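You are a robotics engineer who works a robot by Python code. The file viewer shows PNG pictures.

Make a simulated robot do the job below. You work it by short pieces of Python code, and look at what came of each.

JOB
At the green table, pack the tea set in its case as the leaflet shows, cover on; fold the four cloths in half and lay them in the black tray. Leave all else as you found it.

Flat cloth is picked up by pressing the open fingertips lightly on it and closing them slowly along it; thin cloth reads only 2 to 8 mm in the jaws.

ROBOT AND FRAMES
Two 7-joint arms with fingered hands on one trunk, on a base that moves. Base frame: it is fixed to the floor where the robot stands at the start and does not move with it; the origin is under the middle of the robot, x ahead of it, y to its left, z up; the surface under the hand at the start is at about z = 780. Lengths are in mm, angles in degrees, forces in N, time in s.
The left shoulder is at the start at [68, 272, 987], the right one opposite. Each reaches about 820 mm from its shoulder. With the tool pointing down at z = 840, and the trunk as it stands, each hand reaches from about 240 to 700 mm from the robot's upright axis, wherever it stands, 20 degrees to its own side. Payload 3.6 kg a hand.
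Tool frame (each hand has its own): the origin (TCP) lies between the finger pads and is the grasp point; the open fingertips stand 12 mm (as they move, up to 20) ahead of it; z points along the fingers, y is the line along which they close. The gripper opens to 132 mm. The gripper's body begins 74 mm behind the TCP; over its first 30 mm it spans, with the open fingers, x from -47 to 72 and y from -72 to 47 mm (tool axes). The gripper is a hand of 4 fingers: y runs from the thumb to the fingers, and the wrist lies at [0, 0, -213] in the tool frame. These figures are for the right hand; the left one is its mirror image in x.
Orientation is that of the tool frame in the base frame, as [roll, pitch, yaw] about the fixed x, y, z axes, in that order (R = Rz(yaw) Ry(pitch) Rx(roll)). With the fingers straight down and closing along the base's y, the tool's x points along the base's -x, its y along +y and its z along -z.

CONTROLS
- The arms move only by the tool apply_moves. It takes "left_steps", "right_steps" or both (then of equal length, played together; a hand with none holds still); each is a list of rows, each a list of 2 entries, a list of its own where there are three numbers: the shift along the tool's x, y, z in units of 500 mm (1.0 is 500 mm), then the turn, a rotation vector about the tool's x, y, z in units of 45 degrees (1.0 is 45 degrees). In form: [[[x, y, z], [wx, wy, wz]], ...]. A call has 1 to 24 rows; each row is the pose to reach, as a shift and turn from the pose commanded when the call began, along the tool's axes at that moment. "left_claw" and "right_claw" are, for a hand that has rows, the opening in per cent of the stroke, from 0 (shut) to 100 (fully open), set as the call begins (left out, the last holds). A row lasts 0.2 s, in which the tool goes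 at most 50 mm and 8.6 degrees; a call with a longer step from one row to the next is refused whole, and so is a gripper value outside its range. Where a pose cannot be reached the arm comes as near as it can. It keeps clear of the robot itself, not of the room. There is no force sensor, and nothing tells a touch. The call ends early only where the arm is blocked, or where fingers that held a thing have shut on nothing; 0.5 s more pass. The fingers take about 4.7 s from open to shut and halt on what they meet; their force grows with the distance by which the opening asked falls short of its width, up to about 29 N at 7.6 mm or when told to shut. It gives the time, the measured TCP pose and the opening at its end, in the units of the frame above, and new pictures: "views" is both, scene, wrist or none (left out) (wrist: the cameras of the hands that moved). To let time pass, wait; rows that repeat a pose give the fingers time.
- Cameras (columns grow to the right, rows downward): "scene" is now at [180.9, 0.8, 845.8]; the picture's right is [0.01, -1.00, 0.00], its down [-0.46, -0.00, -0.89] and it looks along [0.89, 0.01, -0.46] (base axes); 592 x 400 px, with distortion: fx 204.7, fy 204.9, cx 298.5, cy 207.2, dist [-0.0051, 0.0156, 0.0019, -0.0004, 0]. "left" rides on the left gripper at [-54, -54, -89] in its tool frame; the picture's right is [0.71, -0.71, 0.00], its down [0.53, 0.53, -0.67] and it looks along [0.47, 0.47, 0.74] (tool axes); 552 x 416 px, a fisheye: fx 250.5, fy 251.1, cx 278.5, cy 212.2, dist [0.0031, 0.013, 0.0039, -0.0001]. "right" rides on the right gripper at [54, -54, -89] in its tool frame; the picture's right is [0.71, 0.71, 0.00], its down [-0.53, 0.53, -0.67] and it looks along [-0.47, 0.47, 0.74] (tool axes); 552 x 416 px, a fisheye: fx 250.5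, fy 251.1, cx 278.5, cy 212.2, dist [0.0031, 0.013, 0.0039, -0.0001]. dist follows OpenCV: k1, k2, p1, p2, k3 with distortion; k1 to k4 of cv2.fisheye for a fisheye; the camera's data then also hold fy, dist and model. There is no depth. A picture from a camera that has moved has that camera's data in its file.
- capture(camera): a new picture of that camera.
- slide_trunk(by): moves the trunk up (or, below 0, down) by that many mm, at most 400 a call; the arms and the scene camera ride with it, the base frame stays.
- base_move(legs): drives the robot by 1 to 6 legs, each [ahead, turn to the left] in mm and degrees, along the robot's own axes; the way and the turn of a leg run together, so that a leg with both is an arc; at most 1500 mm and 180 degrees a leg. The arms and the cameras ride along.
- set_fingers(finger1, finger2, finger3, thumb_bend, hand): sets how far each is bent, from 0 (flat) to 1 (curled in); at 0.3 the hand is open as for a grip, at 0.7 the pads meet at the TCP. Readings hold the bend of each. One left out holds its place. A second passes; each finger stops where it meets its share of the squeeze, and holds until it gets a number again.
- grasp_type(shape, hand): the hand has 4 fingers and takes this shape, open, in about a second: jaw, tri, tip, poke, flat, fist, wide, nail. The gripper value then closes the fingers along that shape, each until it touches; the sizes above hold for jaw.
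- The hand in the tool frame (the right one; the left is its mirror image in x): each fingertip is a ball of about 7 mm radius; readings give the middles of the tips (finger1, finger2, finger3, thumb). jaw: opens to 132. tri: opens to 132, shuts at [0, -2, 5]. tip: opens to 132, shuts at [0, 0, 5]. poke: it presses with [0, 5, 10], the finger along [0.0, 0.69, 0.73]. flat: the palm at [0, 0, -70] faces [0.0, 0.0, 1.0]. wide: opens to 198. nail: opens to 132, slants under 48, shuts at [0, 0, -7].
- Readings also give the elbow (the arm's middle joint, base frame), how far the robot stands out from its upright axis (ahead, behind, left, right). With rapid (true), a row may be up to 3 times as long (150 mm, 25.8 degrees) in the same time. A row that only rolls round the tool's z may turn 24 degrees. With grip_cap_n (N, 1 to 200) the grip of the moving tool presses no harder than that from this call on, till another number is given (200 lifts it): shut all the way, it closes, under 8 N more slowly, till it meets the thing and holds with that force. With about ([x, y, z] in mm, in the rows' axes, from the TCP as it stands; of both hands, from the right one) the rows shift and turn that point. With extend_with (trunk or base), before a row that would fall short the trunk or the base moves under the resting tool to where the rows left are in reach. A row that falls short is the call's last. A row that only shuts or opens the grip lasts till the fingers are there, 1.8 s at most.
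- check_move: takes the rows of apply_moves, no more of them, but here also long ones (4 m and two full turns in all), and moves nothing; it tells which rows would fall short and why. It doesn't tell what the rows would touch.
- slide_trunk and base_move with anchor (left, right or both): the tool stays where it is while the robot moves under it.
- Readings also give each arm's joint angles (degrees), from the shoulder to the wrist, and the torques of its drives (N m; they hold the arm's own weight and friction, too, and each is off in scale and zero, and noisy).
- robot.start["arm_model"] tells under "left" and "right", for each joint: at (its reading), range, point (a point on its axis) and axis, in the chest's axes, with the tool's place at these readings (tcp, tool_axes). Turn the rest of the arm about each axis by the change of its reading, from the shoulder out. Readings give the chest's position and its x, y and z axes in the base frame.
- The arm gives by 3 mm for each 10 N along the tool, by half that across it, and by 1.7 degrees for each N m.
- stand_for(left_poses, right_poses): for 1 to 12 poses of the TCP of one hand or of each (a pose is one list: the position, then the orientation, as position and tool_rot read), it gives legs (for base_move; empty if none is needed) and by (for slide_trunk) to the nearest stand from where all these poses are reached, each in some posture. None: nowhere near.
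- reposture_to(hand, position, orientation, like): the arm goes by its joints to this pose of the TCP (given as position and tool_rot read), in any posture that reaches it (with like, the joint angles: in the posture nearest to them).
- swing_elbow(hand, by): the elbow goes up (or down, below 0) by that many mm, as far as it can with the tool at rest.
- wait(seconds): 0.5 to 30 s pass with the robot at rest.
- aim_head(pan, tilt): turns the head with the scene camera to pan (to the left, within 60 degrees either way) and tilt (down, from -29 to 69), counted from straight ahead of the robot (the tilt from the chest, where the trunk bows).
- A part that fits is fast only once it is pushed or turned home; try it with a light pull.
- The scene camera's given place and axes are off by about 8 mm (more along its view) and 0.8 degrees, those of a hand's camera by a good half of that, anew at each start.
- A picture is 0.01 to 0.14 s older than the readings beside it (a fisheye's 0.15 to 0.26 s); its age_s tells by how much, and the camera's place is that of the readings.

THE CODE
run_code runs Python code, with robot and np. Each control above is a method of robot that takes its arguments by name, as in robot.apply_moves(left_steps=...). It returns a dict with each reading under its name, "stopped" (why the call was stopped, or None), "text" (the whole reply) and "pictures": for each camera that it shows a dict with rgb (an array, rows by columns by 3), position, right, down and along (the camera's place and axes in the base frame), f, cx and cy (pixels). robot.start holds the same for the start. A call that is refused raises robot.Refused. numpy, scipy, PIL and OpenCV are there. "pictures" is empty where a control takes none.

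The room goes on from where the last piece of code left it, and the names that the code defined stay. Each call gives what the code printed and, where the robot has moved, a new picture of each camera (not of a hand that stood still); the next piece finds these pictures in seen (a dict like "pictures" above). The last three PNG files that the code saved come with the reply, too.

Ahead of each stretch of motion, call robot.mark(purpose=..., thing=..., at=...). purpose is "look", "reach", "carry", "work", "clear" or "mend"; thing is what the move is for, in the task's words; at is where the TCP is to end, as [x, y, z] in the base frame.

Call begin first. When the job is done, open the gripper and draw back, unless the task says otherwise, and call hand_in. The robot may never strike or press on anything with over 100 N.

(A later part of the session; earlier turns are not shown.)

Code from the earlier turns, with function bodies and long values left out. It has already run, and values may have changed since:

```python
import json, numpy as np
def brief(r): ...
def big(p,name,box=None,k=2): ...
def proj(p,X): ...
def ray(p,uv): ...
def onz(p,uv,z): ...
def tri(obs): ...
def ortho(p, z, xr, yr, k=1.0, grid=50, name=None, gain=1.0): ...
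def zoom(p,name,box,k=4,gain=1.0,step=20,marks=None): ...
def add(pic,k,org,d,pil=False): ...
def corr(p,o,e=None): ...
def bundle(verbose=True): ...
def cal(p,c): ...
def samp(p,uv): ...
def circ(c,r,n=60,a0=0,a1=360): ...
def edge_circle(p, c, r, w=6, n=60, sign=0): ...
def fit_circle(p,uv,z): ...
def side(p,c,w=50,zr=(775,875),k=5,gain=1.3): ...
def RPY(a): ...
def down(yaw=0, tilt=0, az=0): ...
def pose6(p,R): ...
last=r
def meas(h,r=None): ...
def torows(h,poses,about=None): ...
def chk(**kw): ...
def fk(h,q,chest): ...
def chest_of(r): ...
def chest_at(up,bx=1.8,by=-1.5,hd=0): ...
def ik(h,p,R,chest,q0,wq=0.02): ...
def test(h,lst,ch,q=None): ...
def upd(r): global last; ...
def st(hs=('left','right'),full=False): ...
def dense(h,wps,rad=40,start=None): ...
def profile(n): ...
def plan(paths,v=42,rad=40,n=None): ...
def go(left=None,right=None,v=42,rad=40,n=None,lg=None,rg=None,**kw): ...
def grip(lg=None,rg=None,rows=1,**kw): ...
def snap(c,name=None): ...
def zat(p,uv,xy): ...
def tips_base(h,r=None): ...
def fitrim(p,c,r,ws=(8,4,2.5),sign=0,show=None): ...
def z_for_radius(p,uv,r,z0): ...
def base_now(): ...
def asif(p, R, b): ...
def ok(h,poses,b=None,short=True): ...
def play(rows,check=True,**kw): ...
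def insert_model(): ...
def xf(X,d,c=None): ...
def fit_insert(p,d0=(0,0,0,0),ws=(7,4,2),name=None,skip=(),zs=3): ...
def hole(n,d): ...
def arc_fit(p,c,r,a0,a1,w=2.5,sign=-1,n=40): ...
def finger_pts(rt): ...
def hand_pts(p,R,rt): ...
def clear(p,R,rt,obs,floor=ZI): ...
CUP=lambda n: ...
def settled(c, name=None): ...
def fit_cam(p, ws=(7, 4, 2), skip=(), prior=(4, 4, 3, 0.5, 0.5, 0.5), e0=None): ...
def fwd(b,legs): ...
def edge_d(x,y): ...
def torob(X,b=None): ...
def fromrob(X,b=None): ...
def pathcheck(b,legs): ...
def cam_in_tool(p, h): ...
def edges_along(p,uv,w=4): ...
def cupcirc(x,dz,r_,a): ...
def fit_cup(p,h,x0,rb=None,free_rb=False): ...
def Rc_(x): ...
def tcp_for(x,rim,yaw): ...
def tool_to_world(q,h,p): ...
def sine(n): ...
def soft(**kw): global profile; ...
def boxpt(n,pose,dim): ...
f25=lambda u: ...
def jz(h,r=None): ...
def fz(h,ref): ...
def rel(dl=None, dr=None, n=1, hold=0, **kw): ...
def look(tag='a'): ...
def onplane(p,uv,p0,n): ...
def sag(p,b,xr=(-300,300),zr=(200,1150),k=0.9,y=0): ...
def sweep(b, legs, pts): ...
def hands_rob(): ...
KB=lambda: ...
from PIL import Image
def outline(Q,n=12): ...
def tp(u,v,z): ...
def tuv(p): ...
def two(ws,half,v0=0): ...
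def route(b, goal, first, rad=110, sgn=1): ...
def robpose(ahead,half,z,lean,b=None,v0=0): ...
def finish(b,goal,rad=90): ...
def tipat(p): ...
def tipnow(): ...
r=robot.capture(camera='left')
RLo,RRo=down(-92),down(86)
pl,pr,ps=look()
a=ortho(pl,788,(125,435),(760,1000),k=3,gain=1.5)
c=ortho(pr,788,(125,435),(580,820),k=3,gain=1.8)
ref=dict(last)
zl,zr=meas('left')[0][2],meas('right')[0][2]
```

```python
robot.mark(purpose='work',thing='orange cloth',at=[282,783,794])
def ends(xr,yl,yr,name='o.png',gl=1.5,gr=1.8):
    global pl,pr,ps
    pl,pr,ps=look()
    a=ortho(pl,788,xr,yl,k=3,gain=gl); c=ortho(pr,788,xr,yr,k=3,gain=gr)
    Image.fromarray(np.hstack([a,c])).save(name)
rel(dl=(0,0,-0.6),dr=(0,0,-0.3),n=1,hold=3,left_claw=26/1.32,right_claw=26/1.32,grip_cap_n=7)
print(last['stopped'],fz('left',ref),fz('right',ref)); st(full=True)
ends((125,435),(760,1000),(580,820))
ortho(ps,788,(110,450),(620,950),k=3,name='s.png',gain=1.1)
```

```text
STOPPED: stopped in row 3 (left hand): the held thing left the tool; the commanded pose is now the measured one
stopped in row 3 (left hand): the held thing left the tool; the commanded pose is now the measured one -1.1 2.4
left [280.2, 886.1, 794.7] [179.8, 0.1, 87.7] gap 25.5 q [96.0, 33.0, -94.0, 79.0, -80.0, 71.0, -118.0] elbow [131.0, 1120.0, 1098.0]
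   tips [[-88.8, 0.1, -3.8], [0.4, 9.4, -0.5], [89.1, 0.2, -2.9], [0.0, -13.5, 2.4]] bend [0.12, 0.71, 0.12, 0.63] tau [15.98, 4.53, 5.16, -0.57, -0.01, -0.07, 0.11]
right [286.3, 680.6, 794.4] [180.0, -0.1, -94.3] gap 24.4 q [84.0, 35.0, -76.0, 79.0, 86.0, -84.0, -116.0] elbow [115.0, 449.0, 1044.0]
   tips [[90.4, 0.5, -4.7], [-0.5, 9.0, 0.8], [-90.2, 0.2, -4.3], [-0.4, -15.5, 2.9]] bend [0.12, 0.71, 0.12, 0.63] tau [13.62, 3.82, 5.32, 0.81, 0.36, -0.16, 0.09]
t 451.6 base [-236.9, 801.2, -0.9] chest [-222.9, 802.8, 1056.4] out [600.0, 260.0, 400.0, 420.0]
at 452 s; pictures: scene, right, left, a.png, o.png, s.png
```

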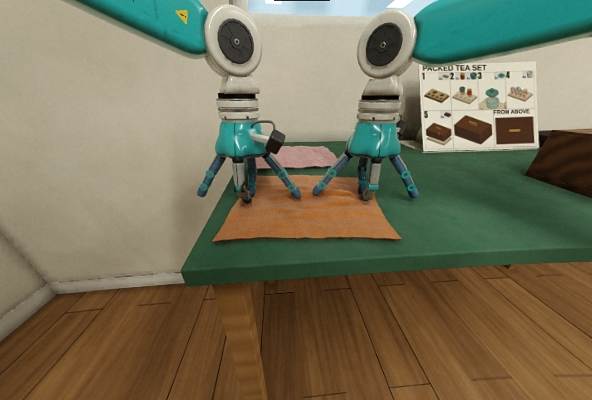

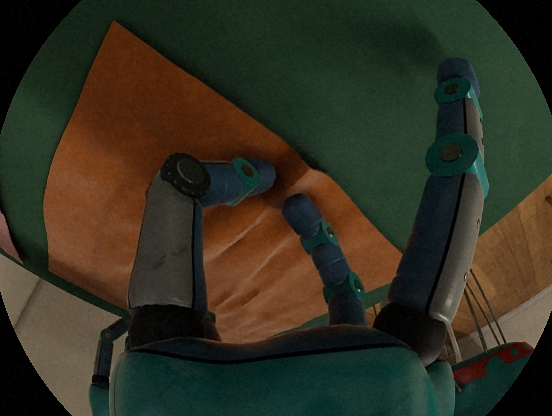

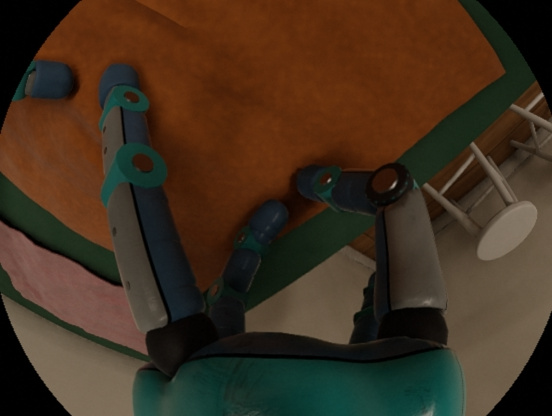

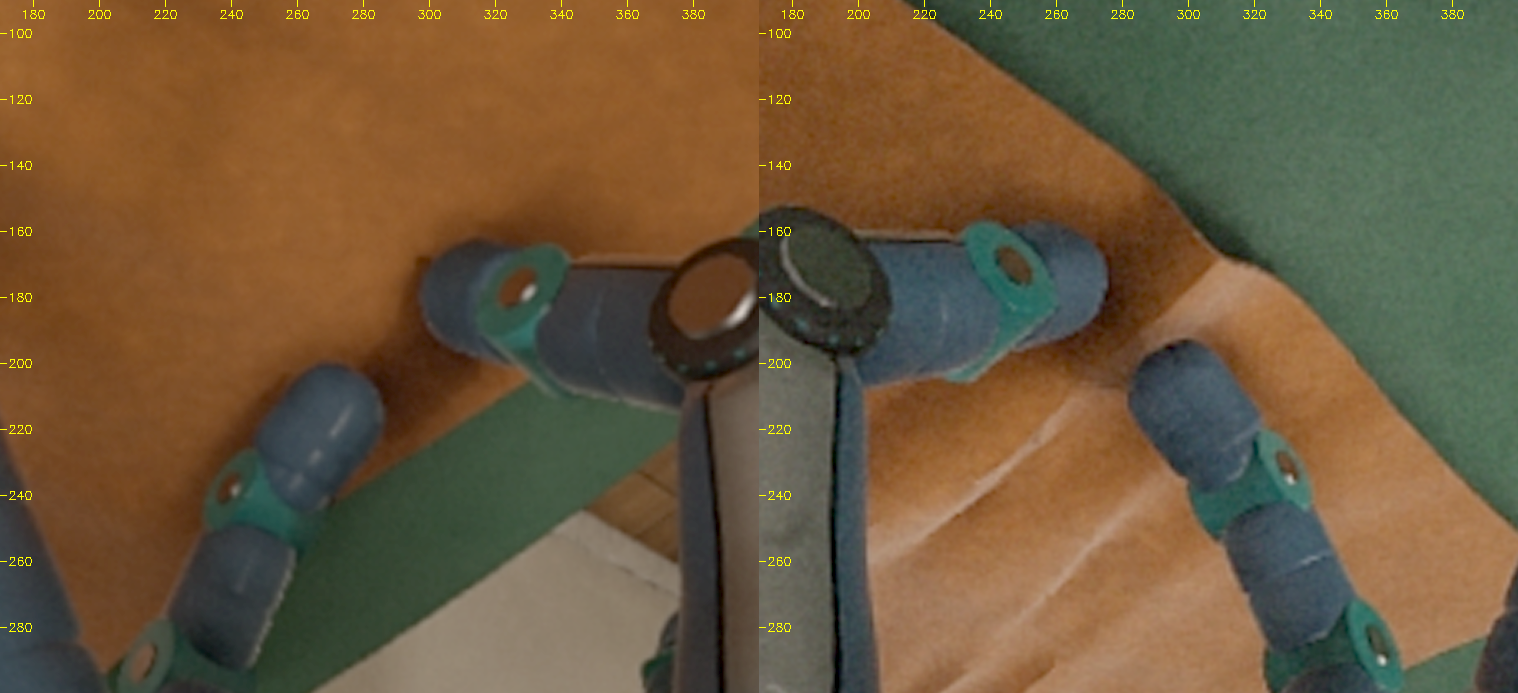

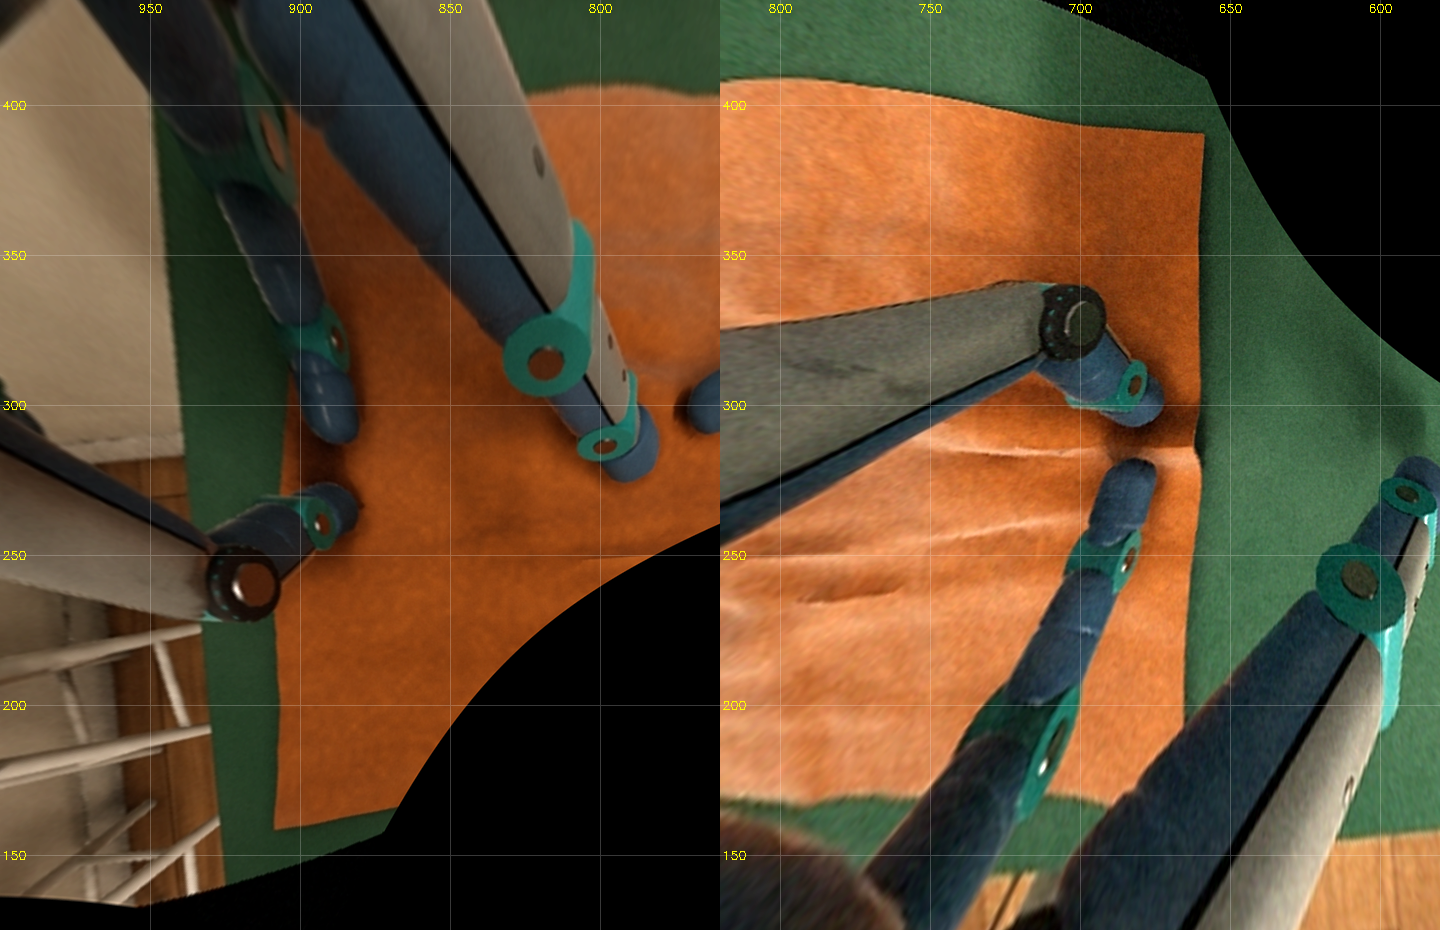

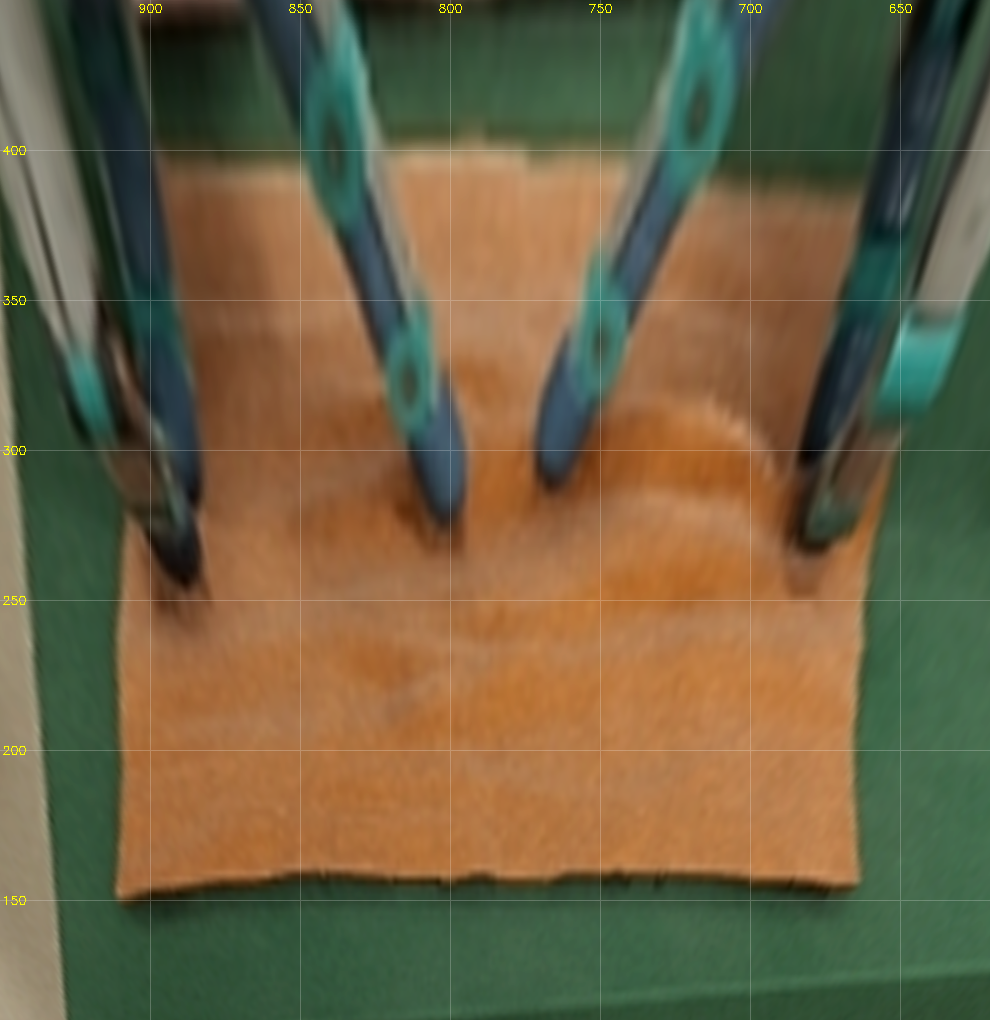

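```python
robot.mark(purpose='mend',thing='orange cloth',at=[280,885,794])
rel(dl=(0,0,9),dr=(0,0,-1.0),n=1,hold=1,right_claw=0,grip_cap_n=7); print(last['stopped'])
rel(dl=(0,0,0),dr=(0,0,0),n=1,hold=5,left_claw=76/1.32,right_claw=0,grip_cap_n=7); print(last['stopped'])
st(full=True)
ends((125,435),(760,1000),(580,820))
```

```text
None
None
left [280.0, 886.1, 804.8] [179.7, 0.2, 87.6] gap 75.1 q [96.0, 34.0, -94.0, 79.0, -80.0, 72.0, -119.0] elbow [130.0, 1121.0, 1103.0]
   tips [[-95.9, 0.5, -10.0], [0.3, 44.0, 5.5], [96.2, 0.2, -9.5], [0.1, -44.2, 6.3]] bend [0.05, 0.47, 0.05, 0.48] tau [15.93, 4.07, 5.23, -0.95, 0.06, 0.05, 0.04]
right [285.3, 681.6, 795.2] [-179.9, 0.0, -94.2] gap 9.3 q [84.0, 35.0, -76.0, 79.0, 86.0, -84.0, -116.0] elbow [115.0, 449.0, 1044.0]
   tips [[75.0, -0.3, 3.4], [0.3, 6.4, 2.9], [-76.0, 0.2, 3.5], [0.7, -6.1, 3.0]] bend [0.28, 0.71, 0.27, 0.68] tau [11.96, 4.42, 4.33, 0.25, 0.14, -0.27, 0.06]
t 454.7 base [-237.1, 801.2, -0.9] chest [-223.6, 802.9, 1056.9] out [600.0, 260.0, 400.0, 420.0]
at 455 s; pictures: scene, right, left, a.png, o.png
```

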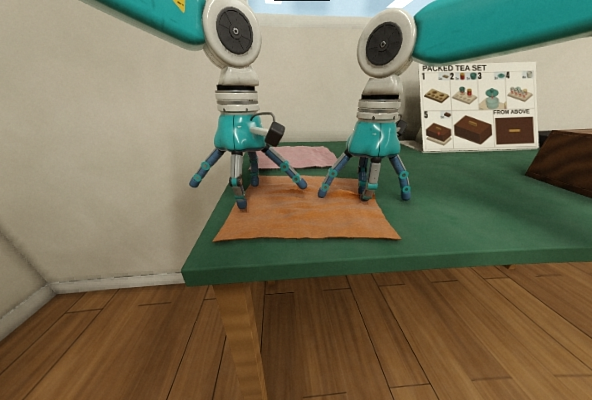

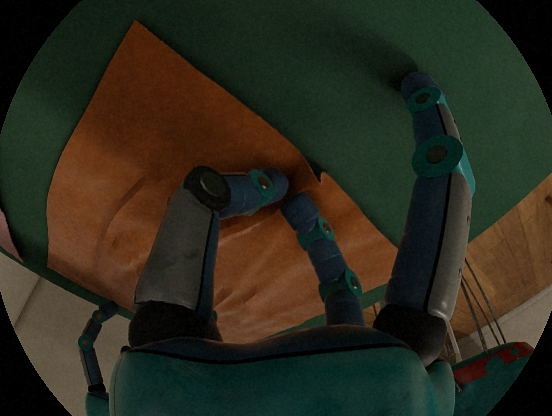

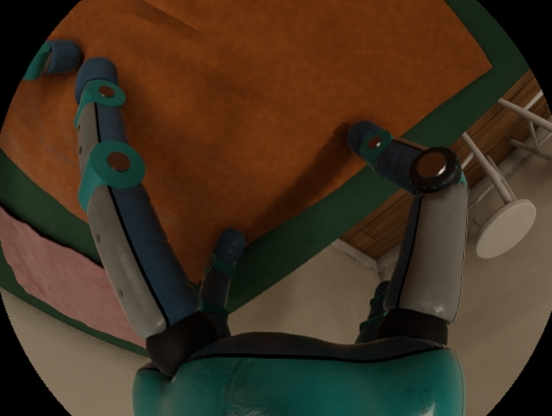

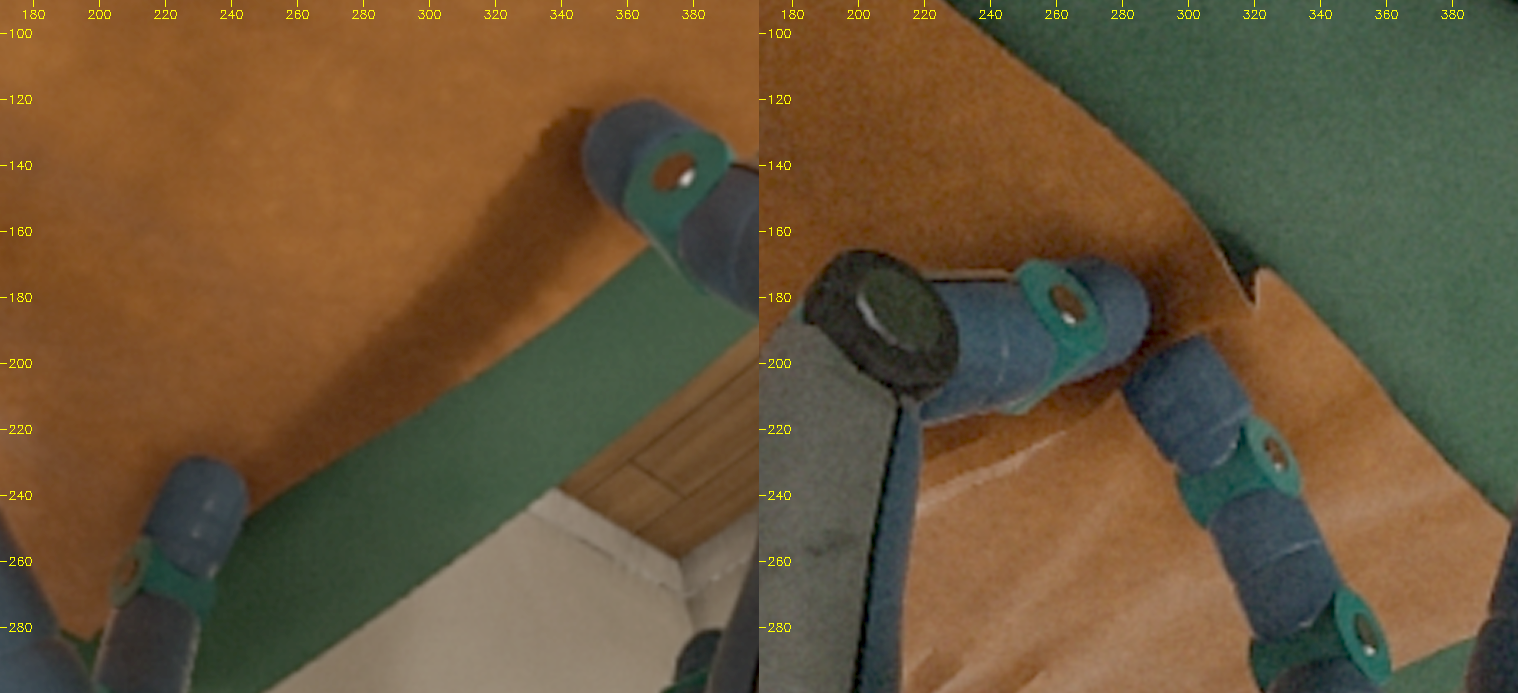

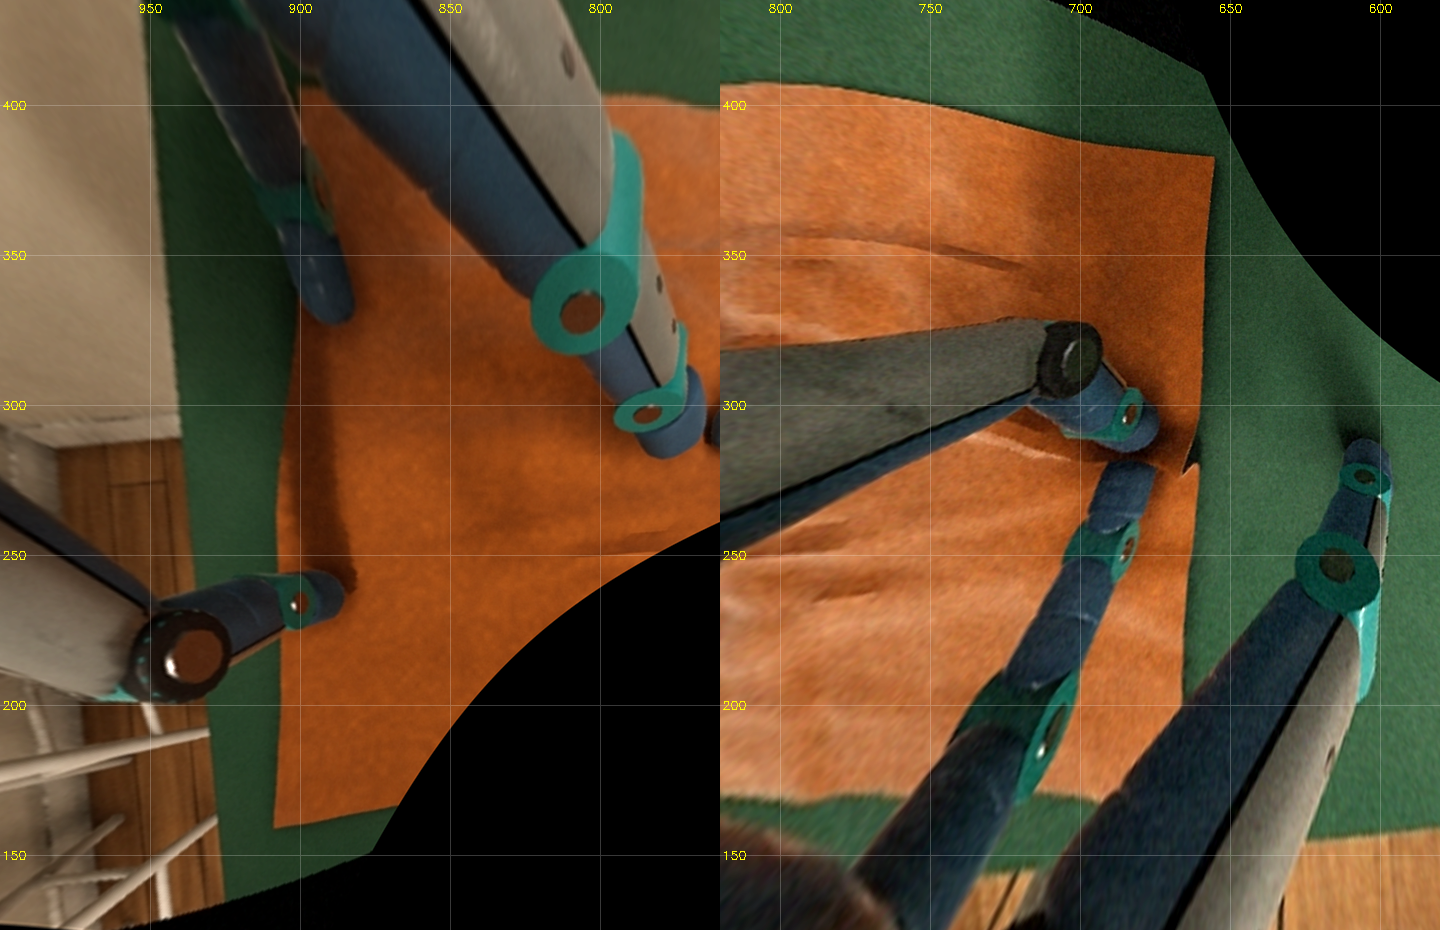

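```python
st(('left','right'),True)
ends((120,450),(800,980),(600,780))
zoom(ps,'s.png',(0,100,592,400),3,1.4)
```

```text
left [280.0, 886.1, 804.8] [179.7, 0.2, 87.6] gap 75.1 q [96.0, 34.0, -94.0, 79.0, -80.0, 72.0, -119.0] elbow [130.0, 1121.0, 1103.0]
   tips [[-95.9, 0.5, -10.0], [0.3, 44.0, 5.5], [96.2, 0.2, -9.5], [0.1, -44.2, 6.3]] bend [0.05, 0.47, 0.05, 0.48] tau [15.93, 4.07, 5.23, -0.95, 0.06, 0.05, 0.04]
right [285.3, 681.6, 795.2] [-179.9, 0.0, -94.2] gap 9.3 q [84.0, 35.0, -76.0, 79.0, 86.0, -84.0, -116.0] elbow [115.0, 449.0, 1044.0]
   tips [[75.0, -0.3, 3.4], [0.3, 6.4, 2.9], [-76.0, 0.2, 3.5], [0.7, -6.1, 3.0]] bend [0.28, 0.71, 0.27, 0.68] tau [11.96, 4.42, 4.33, 0.25, 0.14, -0.27, 0.06]
t 454.7 base [-237.1, 801.2, -0.9] chest [-223.6, 802.9, 1056.9] out [600.0, 260.0, 400.0, 420.0]
at 455 s; pictures: a.png, o.png, s.png
```

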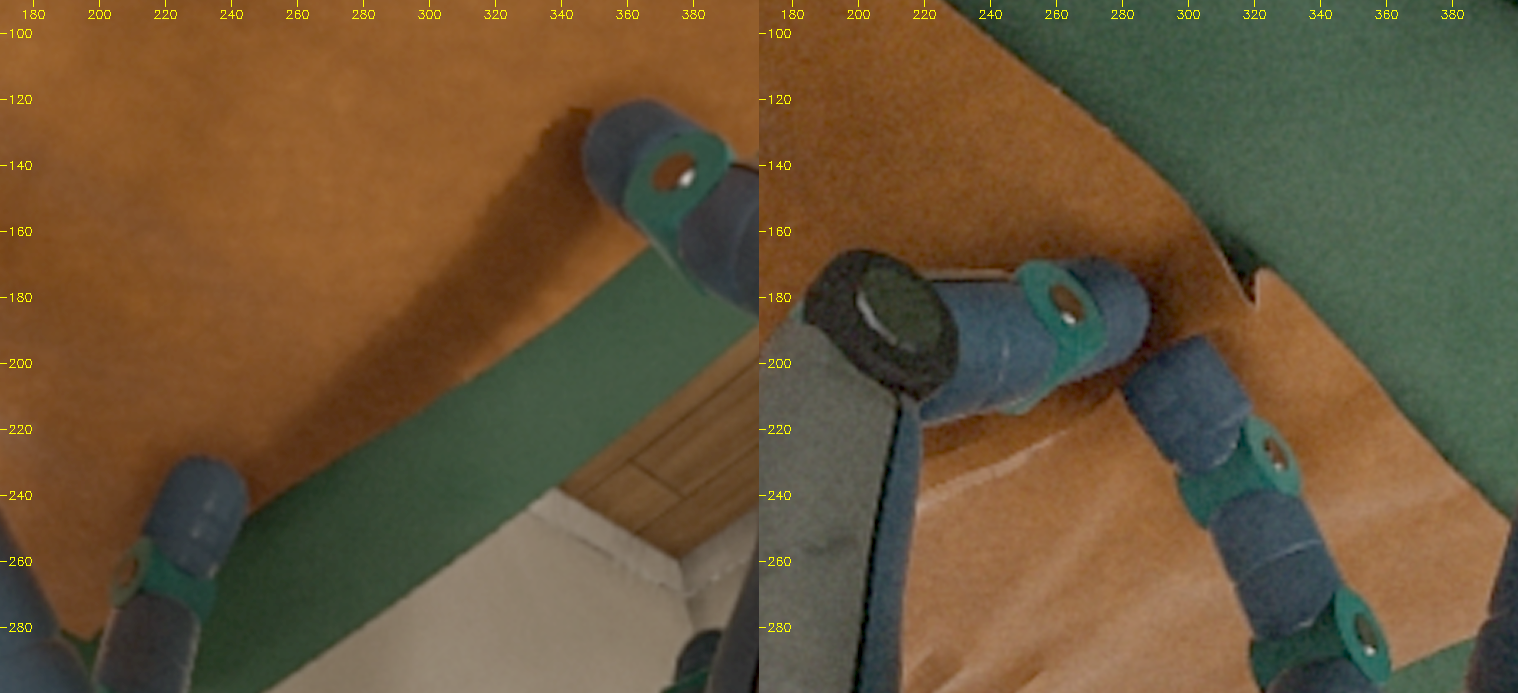

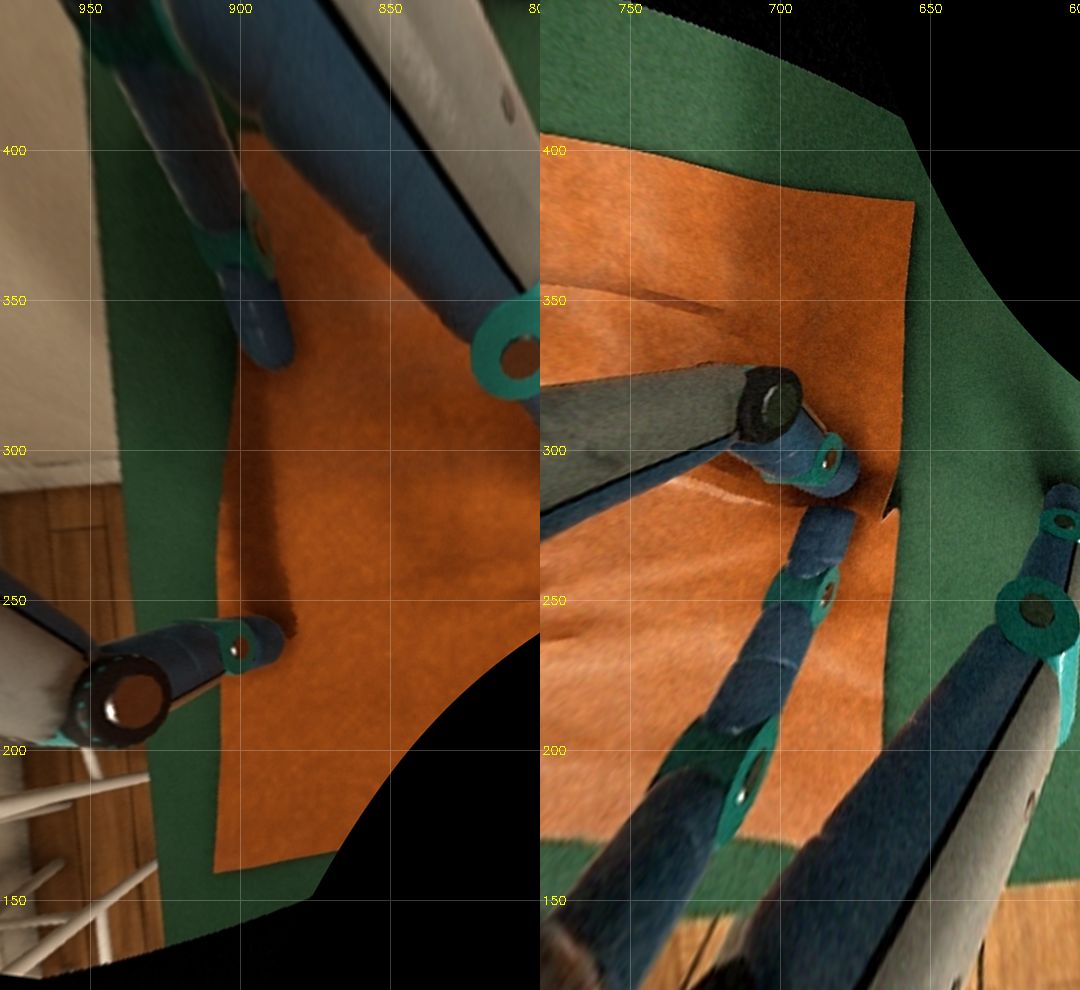

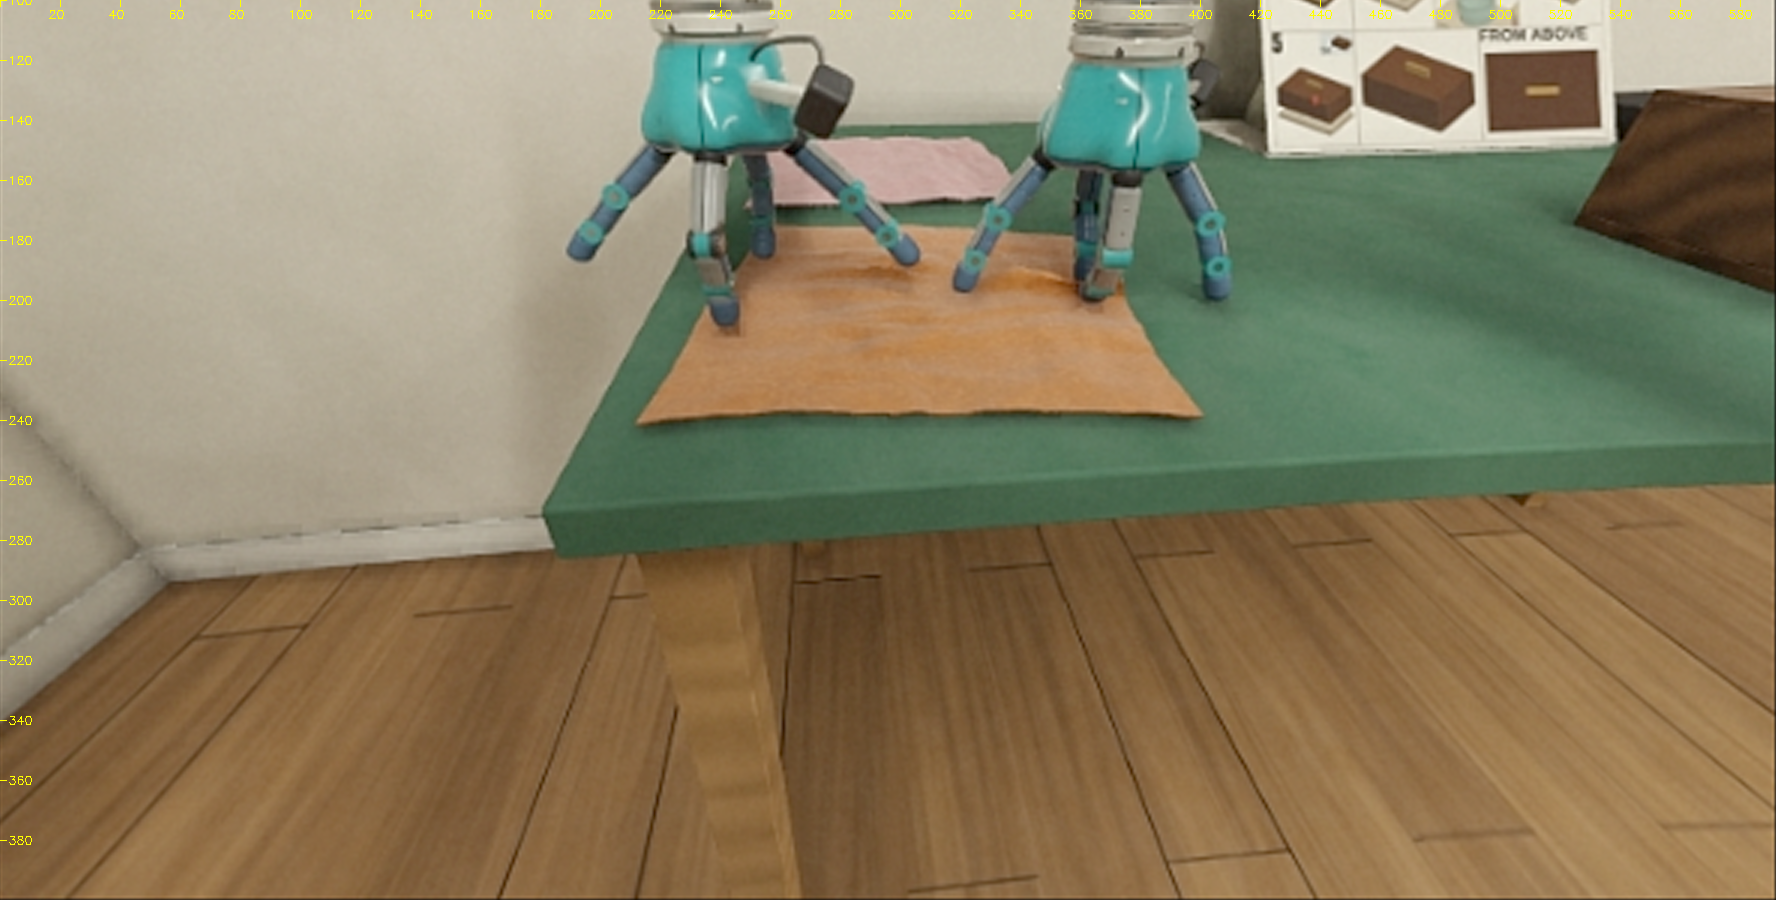

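```python
ref=last
robot.mark(purpose='reach',thing='orange cloth',at=[282.5,881,794])
go(left=[(np.array([282.5,881,801.]),RLo),(np.array([282.5,881,794.]),RLo)],v=6,rad=3,hold=1)
st(('left',),True); print(fz('left',ref))
ends((120,450),(800,980),(600,780))
```

```text
left [282.3, 880.8, 796.3] [180.0, 0.2, 88.2] gap 74.9 q [96.0, 32.0, -94.0, 77.0, -80.0, 72.0, -119.0] elbow [132.0, 1114.0, 1096.0]
   tips [[-95.9, 0.5, -10.0], [0.3, 44.0, 5.5], [96.2, 0.2, -9.5], [0.1, -44.2, 6.3]] bend [0.05, 0.47, 0.05, 0.48] tau [14.09, 3.81, 3.68, -0.32, 0.16, -0.07, 0.09]
t 455.9 base [-237.1, 801.2, -0.9] chest [-224.0, 803.0, 1057.0] out [600.0, 260.0, 390.0, 420.0]
4.3
at 456 s; pictures: scene, left, a.png, o.png
```

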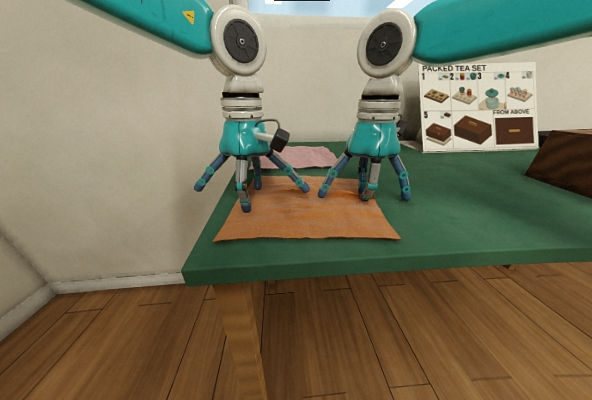

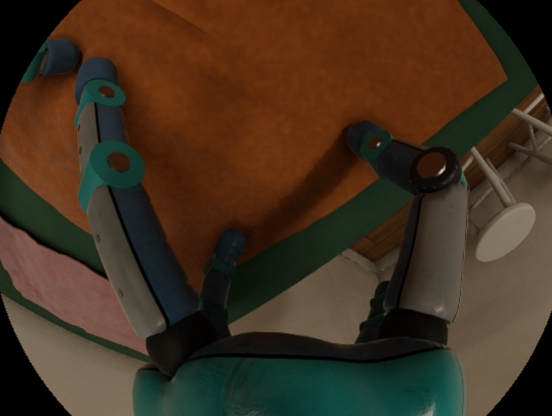

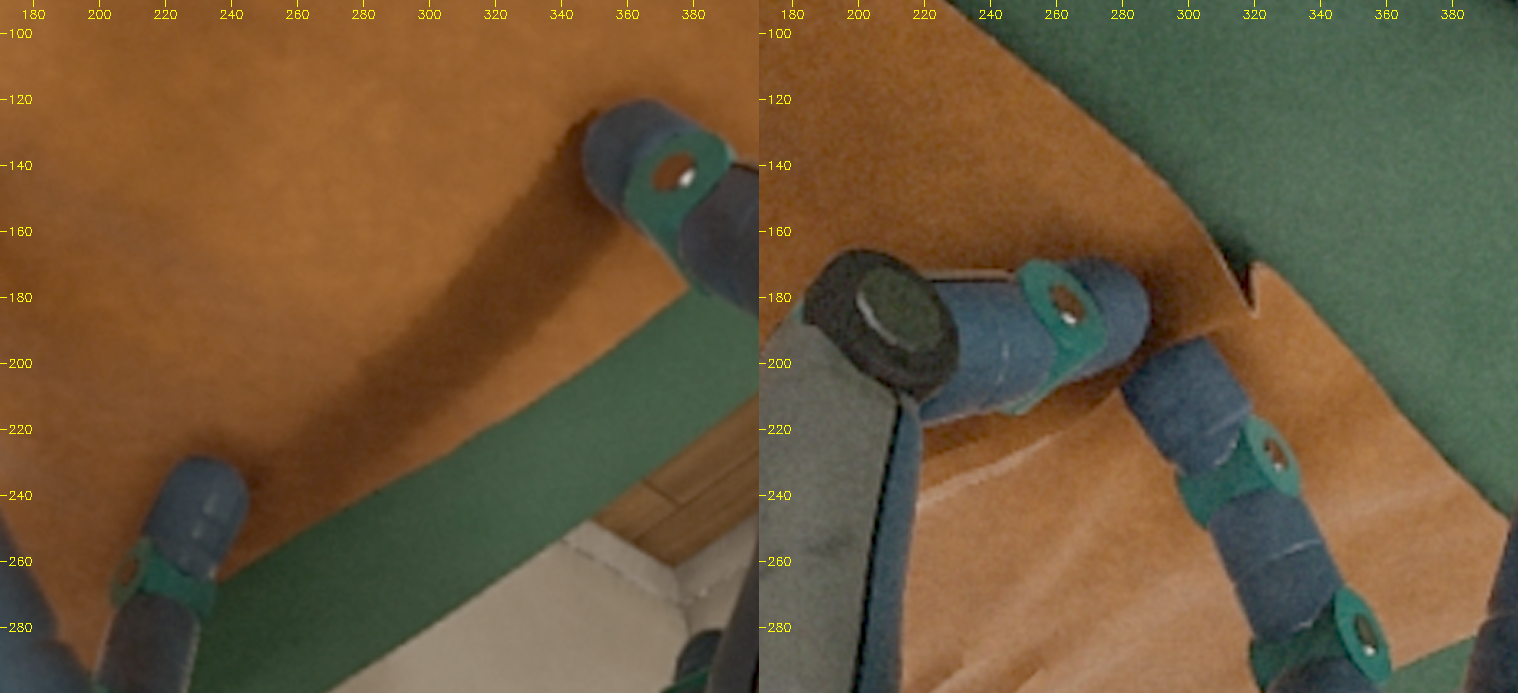

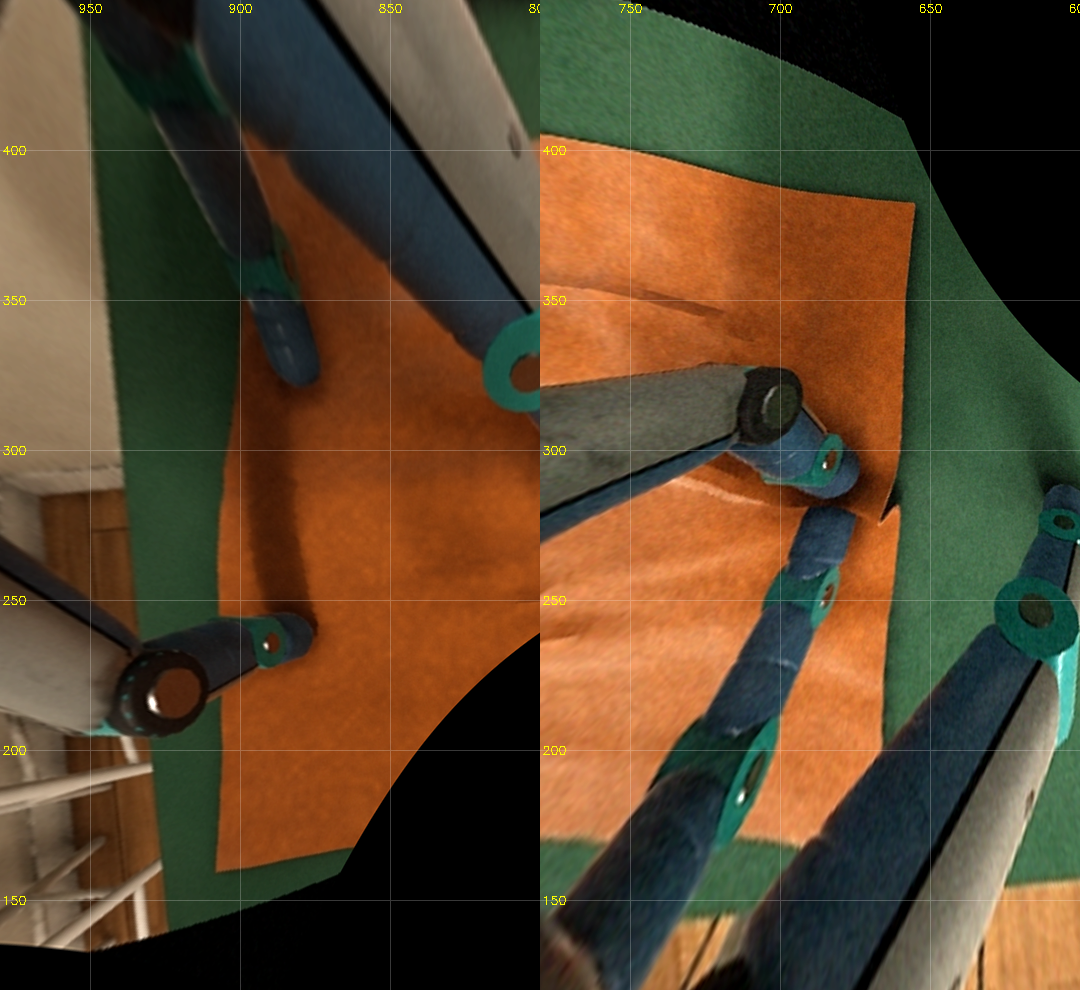

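```python
robot.mark(purpose='work',thing='orange cloth',at=[282.5,881,794])
rel(dl=[0,0,-1],n=2,hold=4,left_claw=44/1.32,grip_cap_n=7)
st(('left',),True); print(fz('left',ref))
ends((120,450),(800,980),(600,780))
```

```text
left [281.3, 880.6, 794.7] [-179.6, 0.2, 88.1] gap 36.9 q [95.0, 32.0, -94.0, 77.0, -79.0, 72.0, -119.0] elbow [132.0, 1113.0, 1094.0]
   tips [[-85.5, -0.2, -1.4], [-0.1, 21.0, 3.0], [85.4, -0.2, -1.1], [0.7, -22.0, 4.2]] bend [0.17, 0.62, 0.17, 0.59] tau [14.4, 4.05, 4.0, -0.72, -0.3, -0.48, 0.12]
t 458.0 base [-237.1, 801.2, -0.9] chest [-224.2, 803.0, 1056.9] out [600.0, 260.0, 390.0, 420.0]
3.4
at 458 s; pictures: scene, left, a.png, o.png
```

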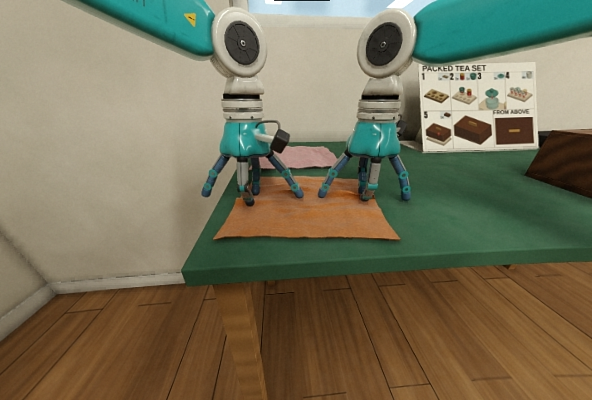

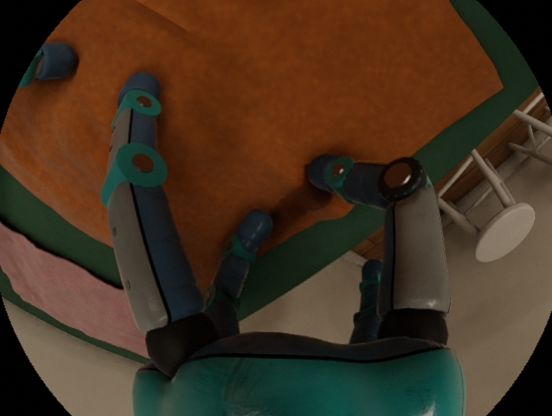

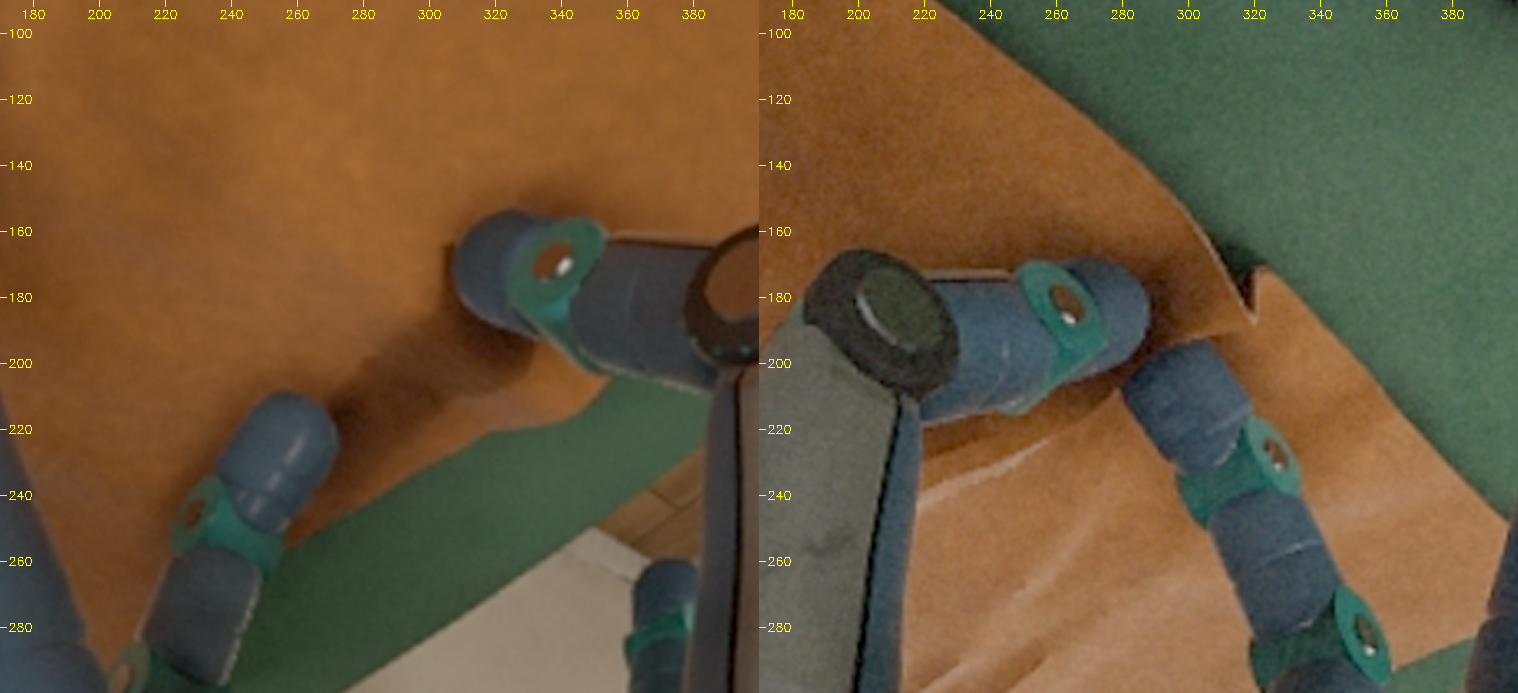

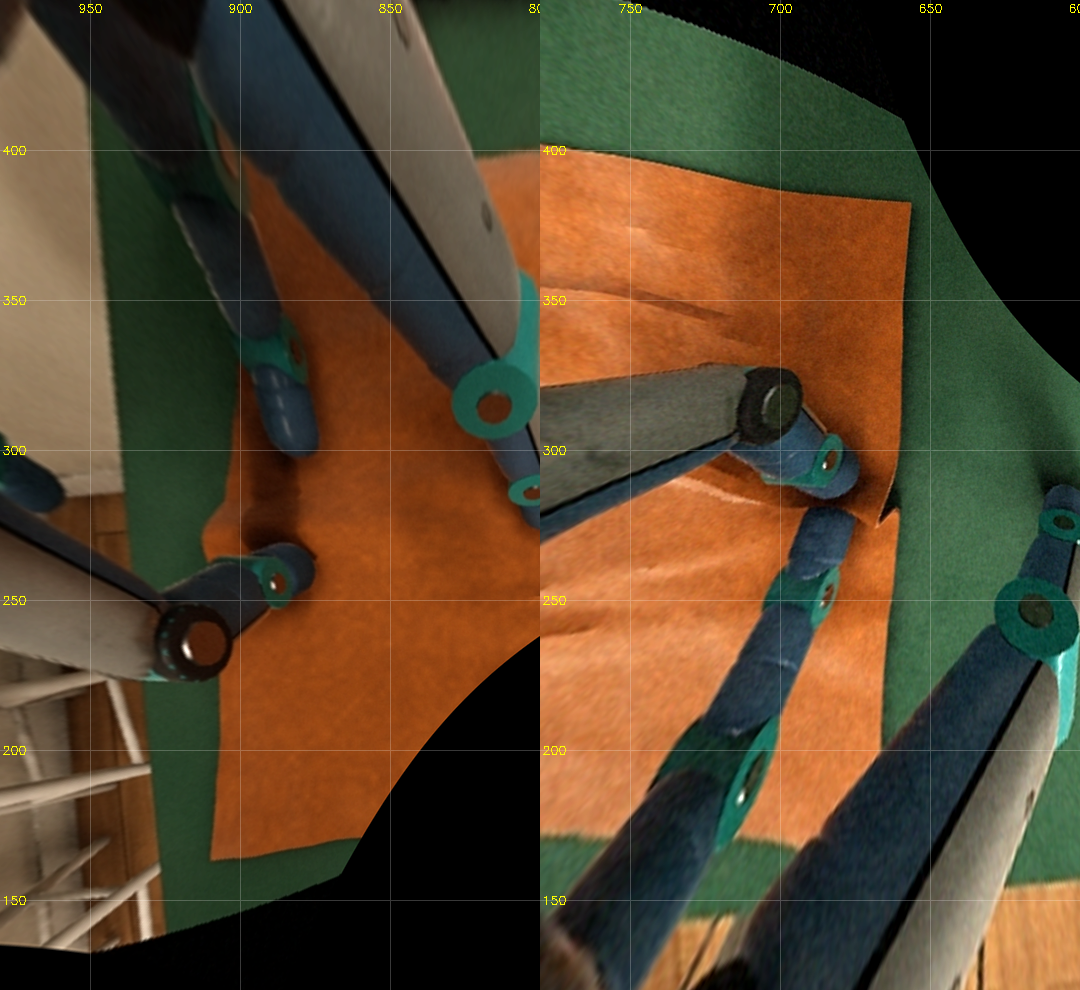

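```python
rel(dl=[0,0,-1.8],n=2,hold=6,left_claw=0,grip_cap_n=7)
st(('left',),True); print(fz('left',ref))
ends((120,450),(800,980),(600,780))
```

```text
left [280.6, 880.1, 794.1] [-179.5, 0.2, 88.0] gap 20.8 q [95.0, 32.0, -94.0, 77.0, -79.0, 72.0, -119.0] elbow [132.0, 1113.0, 1094.0]
   tips [[-91.3, 1.1, -5.3], [-0.2, 2.7, -0.1], [92.2, 0.7, -6.2], [0.2, -17.5, 3.5]] bend [0.11, 0.74, 0.1, 0.61] tau [13.19, 3.55, 3.76, -1.71, -0.75, -0.68, 0.01]
t 460.1 base [-237.1, 801.2, -0.9] chest [-224.6, 803.0, 1056.6] out [600.0, 260.0, 390.0, 420.0]
5.4
at 460 s; pictures: scene, left, a.png, o.png
```

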